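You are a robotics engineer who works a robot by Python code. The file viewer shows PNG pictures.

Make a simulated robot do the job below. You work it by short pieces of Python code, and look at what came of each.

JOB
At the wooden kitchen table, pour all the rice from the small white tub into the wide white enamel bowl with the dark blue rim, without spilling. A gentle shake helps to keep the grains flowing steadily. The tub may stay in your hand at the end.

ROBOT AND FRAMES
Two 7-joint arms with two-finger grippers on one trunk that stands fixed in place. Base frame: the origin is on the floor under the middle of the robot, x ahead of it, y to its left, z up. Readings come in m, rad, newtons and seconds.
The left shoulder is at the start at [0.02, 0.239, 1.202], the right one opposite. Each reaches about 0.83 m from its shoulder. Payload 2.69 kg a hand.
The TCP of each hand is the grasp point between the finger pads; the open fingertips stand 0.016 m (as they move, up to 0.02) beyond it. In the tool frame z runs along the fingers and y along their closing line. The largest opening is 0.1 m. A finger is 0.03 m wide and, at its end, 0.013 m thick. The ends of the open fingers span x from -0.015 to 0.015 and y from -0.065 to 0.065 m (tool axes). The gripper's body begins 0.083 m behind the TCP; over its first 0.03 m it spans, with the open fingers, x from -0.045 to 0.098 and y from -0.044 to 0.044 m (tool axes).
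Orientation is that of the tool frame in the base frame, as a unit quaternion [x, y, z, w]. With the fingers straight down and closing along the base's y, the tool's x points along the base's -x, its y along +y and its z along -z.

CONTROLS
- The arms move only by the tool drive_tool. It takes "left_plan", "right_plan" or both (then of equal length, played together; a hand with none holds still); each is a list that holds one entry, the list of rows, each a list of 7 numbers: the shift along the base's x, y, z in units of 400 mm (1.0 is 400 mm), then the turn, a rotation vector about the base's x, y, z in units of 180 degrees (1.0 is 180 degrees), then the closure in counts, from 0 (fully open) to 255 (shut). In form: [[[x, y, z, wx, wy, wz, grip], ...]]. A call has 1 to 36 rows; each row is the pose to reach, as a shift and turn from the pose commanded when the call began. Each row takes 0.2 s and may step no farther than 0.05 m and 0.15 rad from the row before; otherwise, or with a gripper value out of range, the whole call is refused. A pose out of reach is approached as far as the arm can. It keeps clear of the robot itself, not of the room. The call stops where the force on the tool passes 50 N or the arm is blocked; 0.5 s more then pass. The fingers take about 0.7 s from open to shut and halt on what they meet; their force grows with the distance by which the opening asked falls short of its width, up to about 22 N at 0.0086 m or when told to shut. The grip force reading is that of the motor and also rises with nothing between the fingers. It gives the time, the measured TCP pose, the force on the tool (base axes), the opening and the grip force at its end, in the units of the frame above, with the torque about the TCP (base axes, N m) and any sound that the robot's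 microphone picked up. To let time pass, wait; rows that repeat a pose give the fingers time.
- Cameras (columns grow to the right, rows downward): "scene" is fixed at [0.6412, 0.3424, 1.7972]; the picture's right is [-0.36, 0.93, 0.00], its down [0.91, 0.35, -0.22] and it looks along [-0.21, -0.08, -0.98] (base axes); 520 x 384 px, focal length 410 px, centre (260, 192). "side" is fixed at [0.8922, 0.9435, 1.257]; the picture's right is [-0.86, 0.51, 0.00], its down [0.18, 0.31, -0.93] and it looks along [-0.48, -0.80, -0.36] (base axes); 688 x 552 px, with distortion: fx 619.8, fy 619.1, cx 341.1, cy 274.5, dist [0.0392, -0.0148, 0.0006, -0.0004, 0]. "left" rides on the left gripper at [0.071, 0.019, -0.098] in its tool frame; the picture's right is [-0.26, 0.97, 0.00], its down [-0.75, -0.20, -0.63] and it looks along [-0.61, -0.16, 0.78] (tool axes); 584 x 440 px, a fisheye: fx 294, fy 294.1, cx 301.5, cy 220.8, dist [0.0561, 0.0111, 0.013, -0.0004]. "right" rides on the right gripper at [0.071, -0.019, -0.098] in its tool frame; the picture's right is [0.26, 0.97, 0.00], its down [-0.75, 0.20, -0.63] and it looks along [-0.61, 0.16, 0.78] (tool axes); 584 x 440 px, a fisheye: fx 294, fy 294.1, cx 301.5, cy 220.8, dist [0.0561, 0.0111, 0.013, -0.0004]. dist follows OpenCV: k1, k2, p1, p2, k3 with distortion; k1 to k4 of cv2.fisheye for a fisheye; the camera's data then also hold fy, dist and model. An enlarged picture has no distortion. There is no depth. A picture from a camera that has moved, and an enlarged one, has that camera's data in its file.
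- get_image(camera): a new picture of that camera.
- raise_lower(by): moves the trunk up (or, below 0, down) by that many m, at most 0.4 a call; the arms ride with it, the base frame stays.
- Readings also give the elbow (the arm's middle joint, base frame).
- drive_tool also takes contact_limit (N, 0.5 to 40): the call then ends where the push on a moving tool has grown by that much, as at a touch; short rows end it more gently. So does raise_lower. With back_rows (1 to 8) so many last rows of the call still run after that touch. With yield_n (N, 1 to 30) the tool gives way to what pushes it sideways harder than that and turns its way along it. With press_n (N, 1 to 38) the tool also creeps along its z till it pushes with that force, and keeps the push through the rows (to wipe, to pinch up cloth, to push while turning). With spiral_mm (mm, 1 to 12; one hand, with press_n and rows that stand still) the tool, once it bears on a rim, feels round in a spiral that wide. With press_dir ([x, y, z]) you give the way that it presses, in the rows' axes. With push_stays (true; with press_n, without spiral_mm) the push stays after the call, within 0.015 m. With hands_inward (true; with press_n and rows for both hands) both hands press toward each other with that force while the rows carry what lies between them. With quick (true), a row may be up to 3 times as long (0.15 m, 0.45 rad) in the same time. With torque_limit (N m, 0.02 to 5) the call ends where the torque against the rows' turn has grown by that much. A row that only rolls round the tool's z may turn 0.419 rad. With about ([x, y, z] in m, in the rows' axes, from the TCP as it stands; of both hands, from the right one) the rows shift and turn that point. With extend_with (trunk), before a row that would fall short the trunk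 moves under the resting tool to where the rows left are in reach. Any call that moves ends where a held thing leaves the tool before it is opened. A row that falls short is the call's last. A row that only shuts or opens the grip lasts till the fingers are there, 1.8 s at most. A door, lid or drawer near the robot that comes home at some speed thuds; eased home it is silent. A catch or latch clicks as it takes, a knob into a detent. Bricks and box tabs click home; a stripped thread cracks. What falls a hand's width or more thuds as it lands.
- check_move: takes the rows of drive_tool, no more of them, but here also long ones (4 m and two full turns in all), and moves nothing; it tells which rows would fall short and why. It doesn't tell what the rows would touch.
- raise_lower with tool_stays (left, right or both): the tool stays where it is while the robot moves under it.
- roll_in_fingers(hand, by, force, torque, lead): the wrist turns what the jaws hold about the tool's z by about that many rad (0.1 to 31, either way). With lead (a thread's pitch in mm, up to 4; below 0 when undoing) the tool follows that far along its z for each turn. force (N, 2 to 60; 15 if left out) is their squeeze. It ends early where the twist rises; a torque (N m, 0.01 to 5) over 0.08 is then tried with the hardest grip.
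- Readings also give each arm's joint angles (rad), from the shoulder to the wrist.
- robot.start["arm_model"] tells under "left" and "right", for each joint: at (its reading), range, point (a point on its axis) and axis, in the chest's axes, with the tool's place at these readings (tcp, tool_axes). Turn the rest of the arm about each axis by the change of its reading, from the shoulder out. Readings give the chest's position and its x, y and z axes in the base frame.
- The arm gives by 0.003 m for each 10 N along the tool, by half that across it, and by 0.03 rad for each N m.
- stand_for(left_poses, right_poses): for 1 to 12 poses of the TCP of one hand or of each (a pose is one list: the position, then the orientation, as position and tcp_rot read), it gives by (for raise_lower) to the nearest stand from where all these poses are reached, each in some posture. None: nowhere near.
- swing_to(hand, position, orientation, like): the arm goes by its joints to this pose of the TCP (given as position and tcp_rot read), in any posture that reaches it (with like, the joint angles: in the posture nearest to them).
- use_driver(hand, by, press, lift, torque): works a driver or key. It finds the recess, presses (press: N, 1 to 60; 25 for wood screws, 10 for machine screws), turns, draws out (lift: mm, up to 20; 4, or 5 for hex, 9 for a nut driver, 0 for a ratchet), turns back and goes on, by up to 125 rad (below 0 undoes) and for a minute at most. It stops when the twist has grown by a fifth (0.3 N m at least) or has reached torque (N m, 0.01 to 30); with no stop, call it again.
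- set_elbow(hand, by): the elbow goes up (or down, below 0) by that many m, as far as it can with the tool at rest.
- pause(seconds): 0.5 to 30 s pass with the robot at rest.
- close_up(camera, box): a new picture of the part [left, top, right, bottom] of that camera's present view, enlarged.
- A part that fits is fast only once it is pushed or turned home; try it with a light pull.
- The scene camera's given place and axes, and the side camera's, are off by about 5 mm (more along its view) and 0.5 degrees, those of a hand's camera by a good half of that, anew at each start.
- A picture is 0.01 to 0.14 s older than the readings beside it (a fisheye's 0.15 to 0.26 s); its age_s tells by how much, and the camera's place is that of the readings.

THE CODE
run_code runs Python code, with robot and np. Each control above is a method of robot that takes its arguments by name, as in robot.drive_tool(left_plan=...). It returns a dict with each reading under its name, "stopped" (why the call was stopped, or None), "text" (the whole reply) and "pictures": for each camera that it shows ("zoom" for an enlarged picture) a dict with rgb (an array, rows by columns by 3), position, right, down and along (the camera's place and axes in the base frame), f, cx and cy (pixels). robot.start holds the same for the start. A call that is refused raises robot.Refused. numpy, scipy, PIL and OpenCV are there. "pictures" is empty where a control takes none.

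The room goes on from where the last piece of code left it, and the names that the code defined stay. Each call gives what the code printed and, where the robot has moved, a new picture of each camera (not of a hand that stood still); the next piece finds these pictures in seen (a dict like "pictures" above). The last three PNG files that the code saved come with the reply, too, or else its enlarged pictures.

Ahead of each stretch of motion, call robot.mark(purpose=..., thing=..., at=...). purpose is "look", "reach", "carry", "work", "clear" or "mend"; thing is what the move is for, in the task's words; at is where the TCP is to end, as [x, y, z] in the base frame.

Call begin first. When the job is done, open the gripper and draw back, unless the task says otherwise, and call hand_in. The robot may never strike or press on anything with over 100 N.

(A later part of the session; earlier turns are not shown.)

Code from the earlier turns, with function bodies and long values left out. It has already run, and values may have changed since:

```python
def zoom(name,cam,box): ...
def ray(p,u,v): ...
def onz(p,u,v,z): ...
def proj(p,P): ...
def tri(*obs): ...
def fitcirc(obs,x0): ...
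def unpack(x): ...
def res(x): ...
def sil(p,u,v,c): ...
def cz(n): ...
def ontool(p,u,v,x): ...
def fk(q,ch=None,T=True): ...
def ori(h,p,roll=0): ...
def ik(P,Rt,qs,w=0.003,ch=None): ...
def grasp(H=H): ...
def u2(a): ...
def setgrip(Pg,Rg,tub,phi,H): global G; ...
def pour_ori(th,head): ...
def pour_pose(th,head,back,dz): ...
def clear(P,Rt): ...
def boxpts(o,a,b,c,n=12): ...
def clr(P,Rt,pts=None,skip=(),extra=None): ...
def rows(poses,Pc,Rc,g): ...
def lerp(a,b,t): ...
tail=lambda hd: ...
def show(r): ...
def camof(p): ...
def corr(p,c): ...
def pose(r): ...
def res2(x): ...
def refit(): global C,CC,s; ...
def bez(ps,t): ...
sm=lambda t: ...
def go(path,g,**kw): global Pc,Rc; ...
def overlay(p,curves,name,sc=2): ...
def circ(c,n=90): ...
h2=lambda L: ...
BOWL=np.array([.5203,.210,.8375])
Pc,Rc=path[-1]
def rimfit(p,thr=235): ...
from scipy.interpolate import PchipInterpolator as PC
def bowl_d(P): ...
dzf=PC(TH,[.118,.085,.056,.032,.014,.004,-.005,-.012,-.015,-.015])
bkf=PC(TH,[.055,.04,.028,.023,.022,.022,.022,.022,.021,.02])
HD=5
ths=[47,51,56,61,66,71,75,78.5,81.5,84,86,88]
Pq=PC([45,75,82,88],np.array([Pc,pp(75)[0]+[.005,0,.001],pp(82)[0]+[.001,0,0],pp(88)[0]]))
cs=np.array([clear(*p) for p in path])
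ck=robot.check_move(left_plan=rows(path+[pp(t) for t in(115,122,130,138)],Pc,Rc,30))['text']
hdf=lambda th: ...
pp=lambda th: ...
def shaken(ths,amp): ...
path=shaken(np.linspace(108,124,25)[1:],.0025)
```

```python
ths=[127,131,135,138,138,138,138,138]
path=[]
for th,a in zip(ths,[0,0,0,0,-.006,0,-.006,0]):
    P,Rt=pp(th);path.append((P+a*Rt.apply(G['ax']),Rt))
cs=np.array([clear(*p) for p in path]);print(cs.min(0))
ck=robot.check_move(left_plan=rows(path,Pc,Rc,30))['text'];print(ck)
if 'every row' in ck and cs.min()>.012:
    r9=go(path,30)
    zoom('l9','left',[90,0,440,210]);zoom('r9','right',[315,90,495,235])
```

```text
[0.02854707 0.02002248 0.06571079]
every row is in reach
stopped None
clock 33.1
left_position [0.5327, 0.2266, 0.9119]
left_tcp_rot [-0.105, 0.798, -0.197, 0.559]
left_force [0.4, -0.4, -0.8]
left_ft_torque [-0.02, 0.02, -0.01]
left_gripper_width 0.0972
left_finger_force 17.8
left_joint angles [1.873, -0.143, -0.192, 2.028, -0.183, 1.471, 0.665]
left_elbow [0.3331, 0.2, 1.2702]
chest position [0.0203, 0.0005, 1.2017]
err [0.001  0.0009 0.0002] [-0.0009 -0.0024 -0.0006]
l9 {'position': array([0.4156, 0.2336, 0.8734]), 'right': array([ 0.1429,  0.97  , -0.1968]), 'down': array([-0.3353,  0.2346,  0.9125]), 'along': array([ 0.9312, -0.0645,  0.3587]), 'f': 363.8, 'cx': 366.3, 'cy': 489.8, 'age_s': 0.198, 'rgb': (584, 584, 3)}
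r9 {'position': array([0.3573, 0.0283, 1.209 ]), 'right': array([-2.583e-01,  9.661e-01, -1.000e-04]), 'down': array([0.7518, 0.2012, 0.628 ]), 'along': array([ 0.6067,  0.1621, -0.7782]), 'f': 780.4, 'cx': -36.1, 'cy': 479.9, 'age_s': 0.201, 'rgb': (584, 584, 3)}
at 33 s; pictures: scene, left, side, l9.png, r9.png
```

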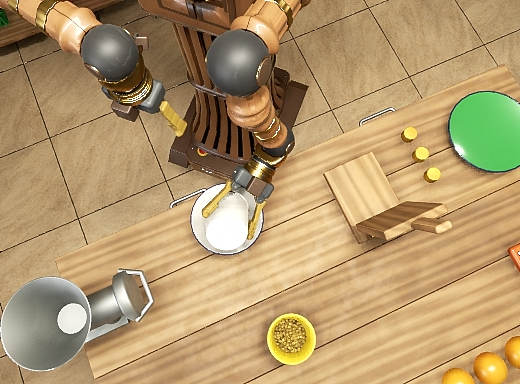

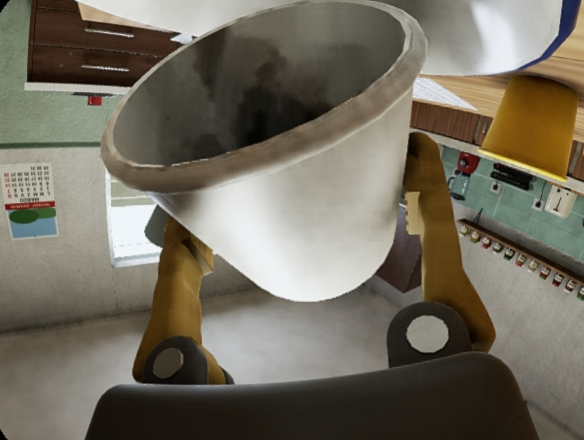

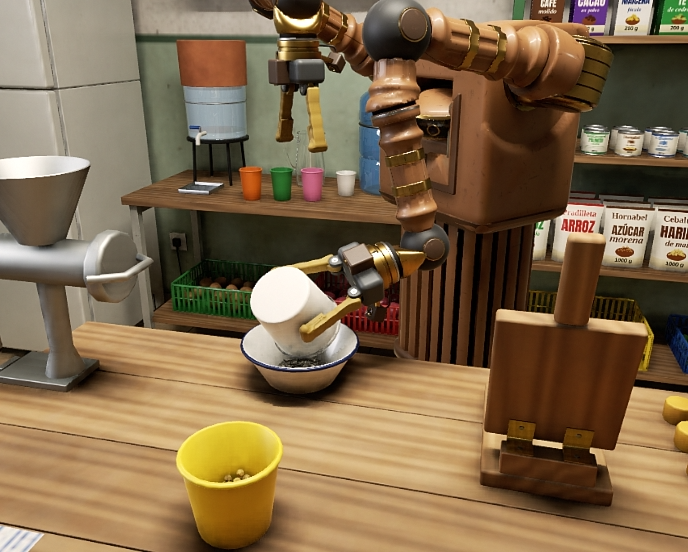

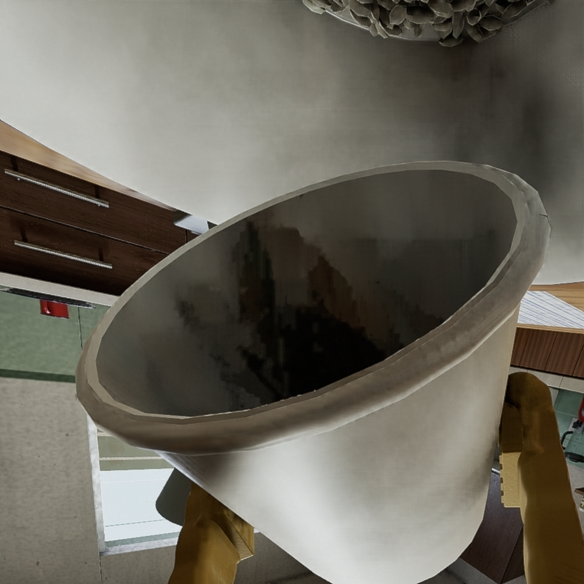

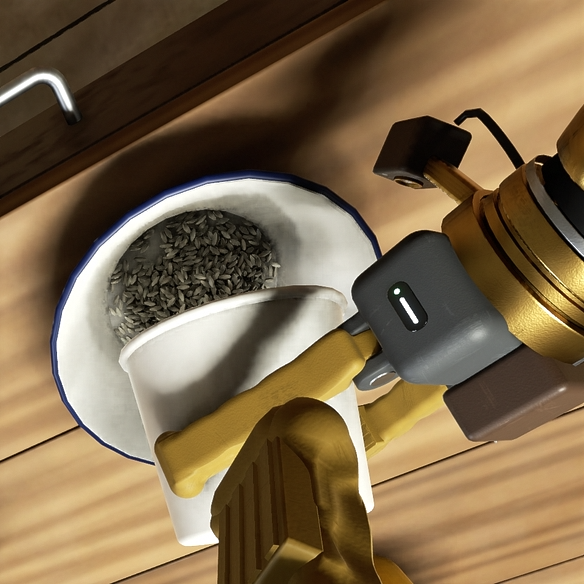

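```python
Pe=np.array([.56,.35,.955])
N=22;path=[]
for t in np.linspace(0,1,N+1)[1:]:
    s_=.6*t+.4*sm(t)
    path.append((bez([Pc,Pc+[.005,.04,.04],Pe+[0,-.025,0],Pe],s_),pour_ori(138*(1-s_),hdf(138)+(15-hdf(138))*s_)[0]))
cl=[clr(P,Rt,skip=('tub',),extra=G['tub']) for P,Rt in path];print({k:min(c[k] for c in cl) for k in cl[0]})
print(max((b[1]*a[1].inv()).magnitude() for a,b in zip(path,path[1:])))
ck=robot.check_move(left_plan=rows(path,Pc,Rc,30))['text'];print(ck)
if 'every row' in ck and min(min(c.values()) for c in cl)>.015:
    robot.mark(purpose='clear',thing='small white tub',at=[float(v) for v in Pe])
    r10=go(path,30)
    zoom('s10','scene',[180,170,320,285]);zoom('r10','right',[290,70,520,250]);zoom('d10','side',[180,260,460,470])
```

```text
{'pbase': 0.167, 'lid': 0.14, 'handle': 0.192, 'yel': 0.091, 'rhand': 0.094, 'bowl': 0.029, 'table': 0.044}
0.229991717521606
every row is in reach
Traceback (most recent call last):
  File "code30", line 12, in <module>
    r10=go(path,30)
  File "code19", line 16, in go
    r=robot.drive_tool(left_plan=[[[float(v) for v in row] for row in rows(path,Pc,Rc,g)[0]]],**kw)
Refused: row 7 steps farther than a row can; nothing moved
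at 33 s; pictures: scene, side
```

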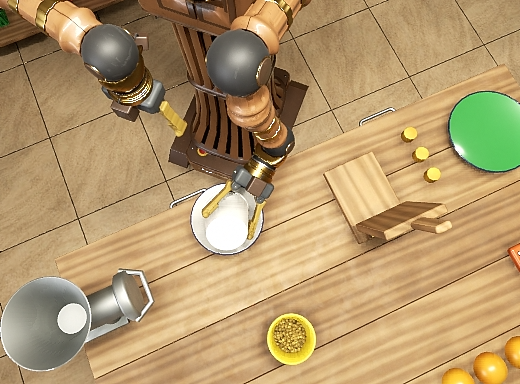

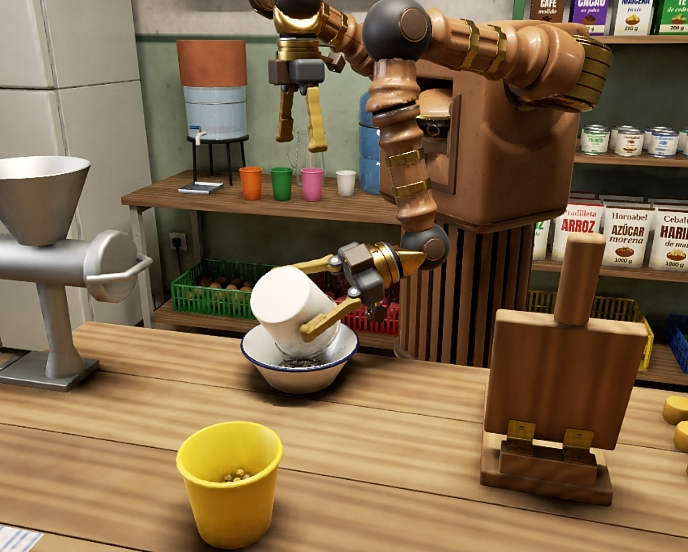

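```python
Re=pour_ori(0,8)[0];print((Re*Rc.inv()).as_rotvec())
w=np.r_[.35,.7,np.ones(20),.7,.35];ss=np.cumsum(w)/w.sum()
path=[(bez([Pc,Pc+[.005,.025,.055],Pe+[0,-.035,0],Pe],s_),lerp((Pc,Rc),(Pe,Re),s_)[1]) for s_ in ss]
cl=[clr(P,Rt,skip=('tub',),extra=G['tub']) for P,Rt in path];print({k:min(c[k] for c in cl) for k in cl[0]})
st=max((b[1]*a[1].inv()).magnitude() for a,b in zip(path,path[1:]));print(st)
print([round(np.degrees(np.arccos(np.clip(Rt.apply(G['ax'])[2],-1,1)))) for P,Rt in path])
ck=robot.check_move(left_plan=rows(path,Pc,Rc,30))['text'];print(ck)
if 'every row' in ck and min(min(c.values()) for c in cl)>.015 and st<.148 and (Re*Rc.inv()).as_rotvec()[0]<0:
    r10=go(path,30)
    zoom('s10','scene',[180,170,320,285]);zoom('r10','right',[290,70,520,250]);zoom('d10','side',[180,260,460,470])
```

```text
[-2.63365053  0.07595304  0.87070421]
{'pbase': 0.161, 'lid': 0.136, 'handle': 0.181, 'yel': 0.092, 'rhand': 0.12, 'bowl': 0.021, 'table': 0.044}
0.12556059516906112
[137, 134, 129, 124, 119, 113, 107, 101, 94, 88, 81, 75, 68, 61, 55, 48, 41, 34, 28, 21, 14, 7, 2, 0]
every row is in reach
stopped None
clock 38.4
left_position [0.5605, 0.3503, 0.9556]
left_tcp_rot [0.793, 0.057, 0.605, -0.043]
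left_force [0.2, 0.4, -0.3]
left_ft_torque [0.0, 0.02, 0.02]
left_gripper_width 0.0972
left_finger_force 21.3
left_joint angles [1.859, 0.911, 0.518, 2.0, -0.288, 1.154, 2.363]
left_elbow [0.2267, 0.486, 1.235]
chest position [0.0212, -0.0004, 1.2018]
err [0.0005 0.0003 0.0006] [-0.0021  0.0032  0.0035]
s10 {'position': array([0.6412, 0.3424, 1.7972]), 'right': array([-0.3573,  0.934 ,  0.    ]), 'down': array([ 0.9109,  0.3485, -0.2208]), 'along': array([-0.2062, -0.0789, -0.9753]), 'f': 1370.3, 'cx': 293.4, 'cy': 73.5, 'age_s': 0.06, 'rgb': (384, 520, 3)}
r10 {'position': array([0.3573, 0.0284, 1.209 ]), 'right': array([-2.583e-01,  9.661e-01, -2.000e-04]), 'down': array([0.7518, 0.2012, 0.628 ]), 'along': array([ 0.6067,  0.1621, -0.7783]), 'f': 587.5, 'cx': 24.5, 'cy': 450.3, 'age_s': 0.198, 'rgb': (584, 584, 3)}
d10 {'position': array([0.8922, 0.9435, 1.257 ]), 'right': array([-0.8587,  0.5124,  0.    ]), 'down': array([ 0.1826,  0.3059, -0.9344]), 'along': array([-0.4788, -0.8024, -0.3563]), 'f': 1526.7, 'cx': 395.5, 'cy': 51.7, 'age_s': 0.052, 'rgb': (548, 688, 3)}
at 38 s; pictures: scene, left, side, s10.png, r10.png, d10.png
```

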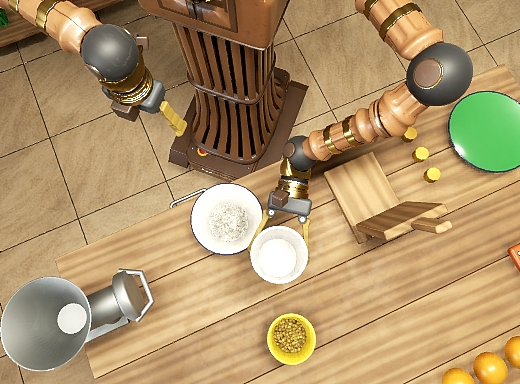

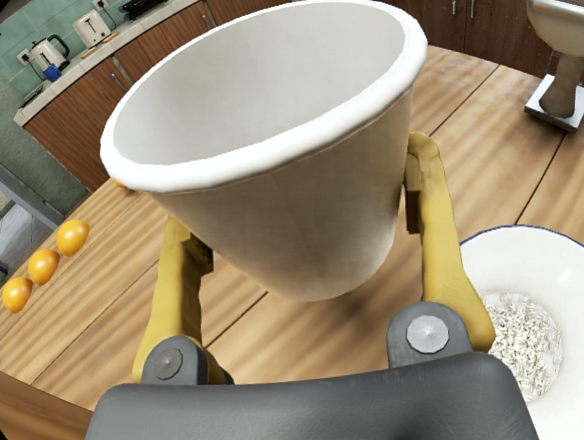

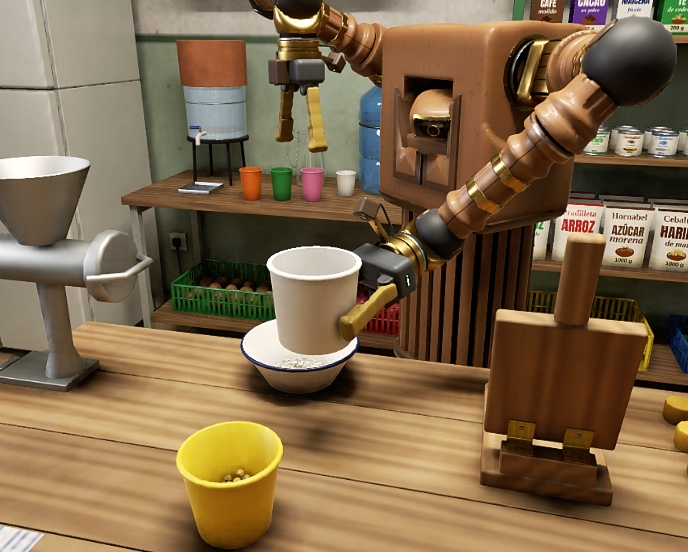

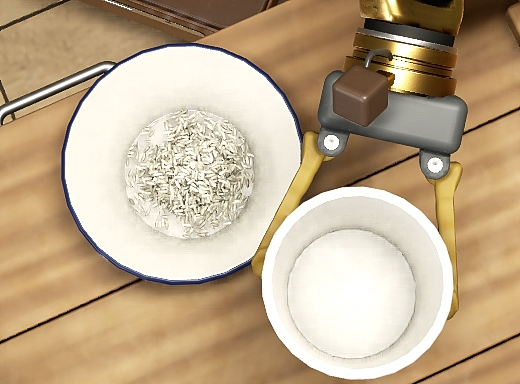

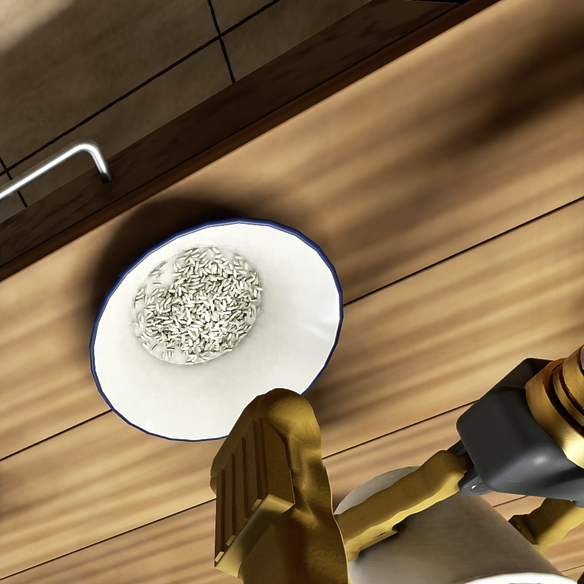

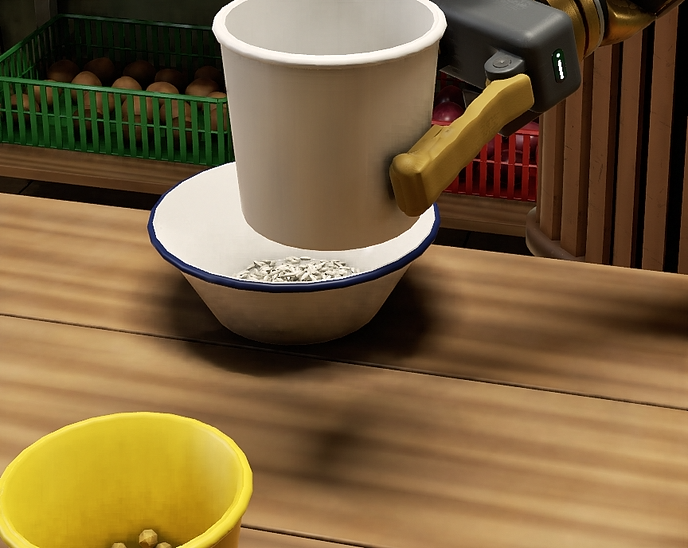

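Request:
hand_in()

```text
Handed in.
```

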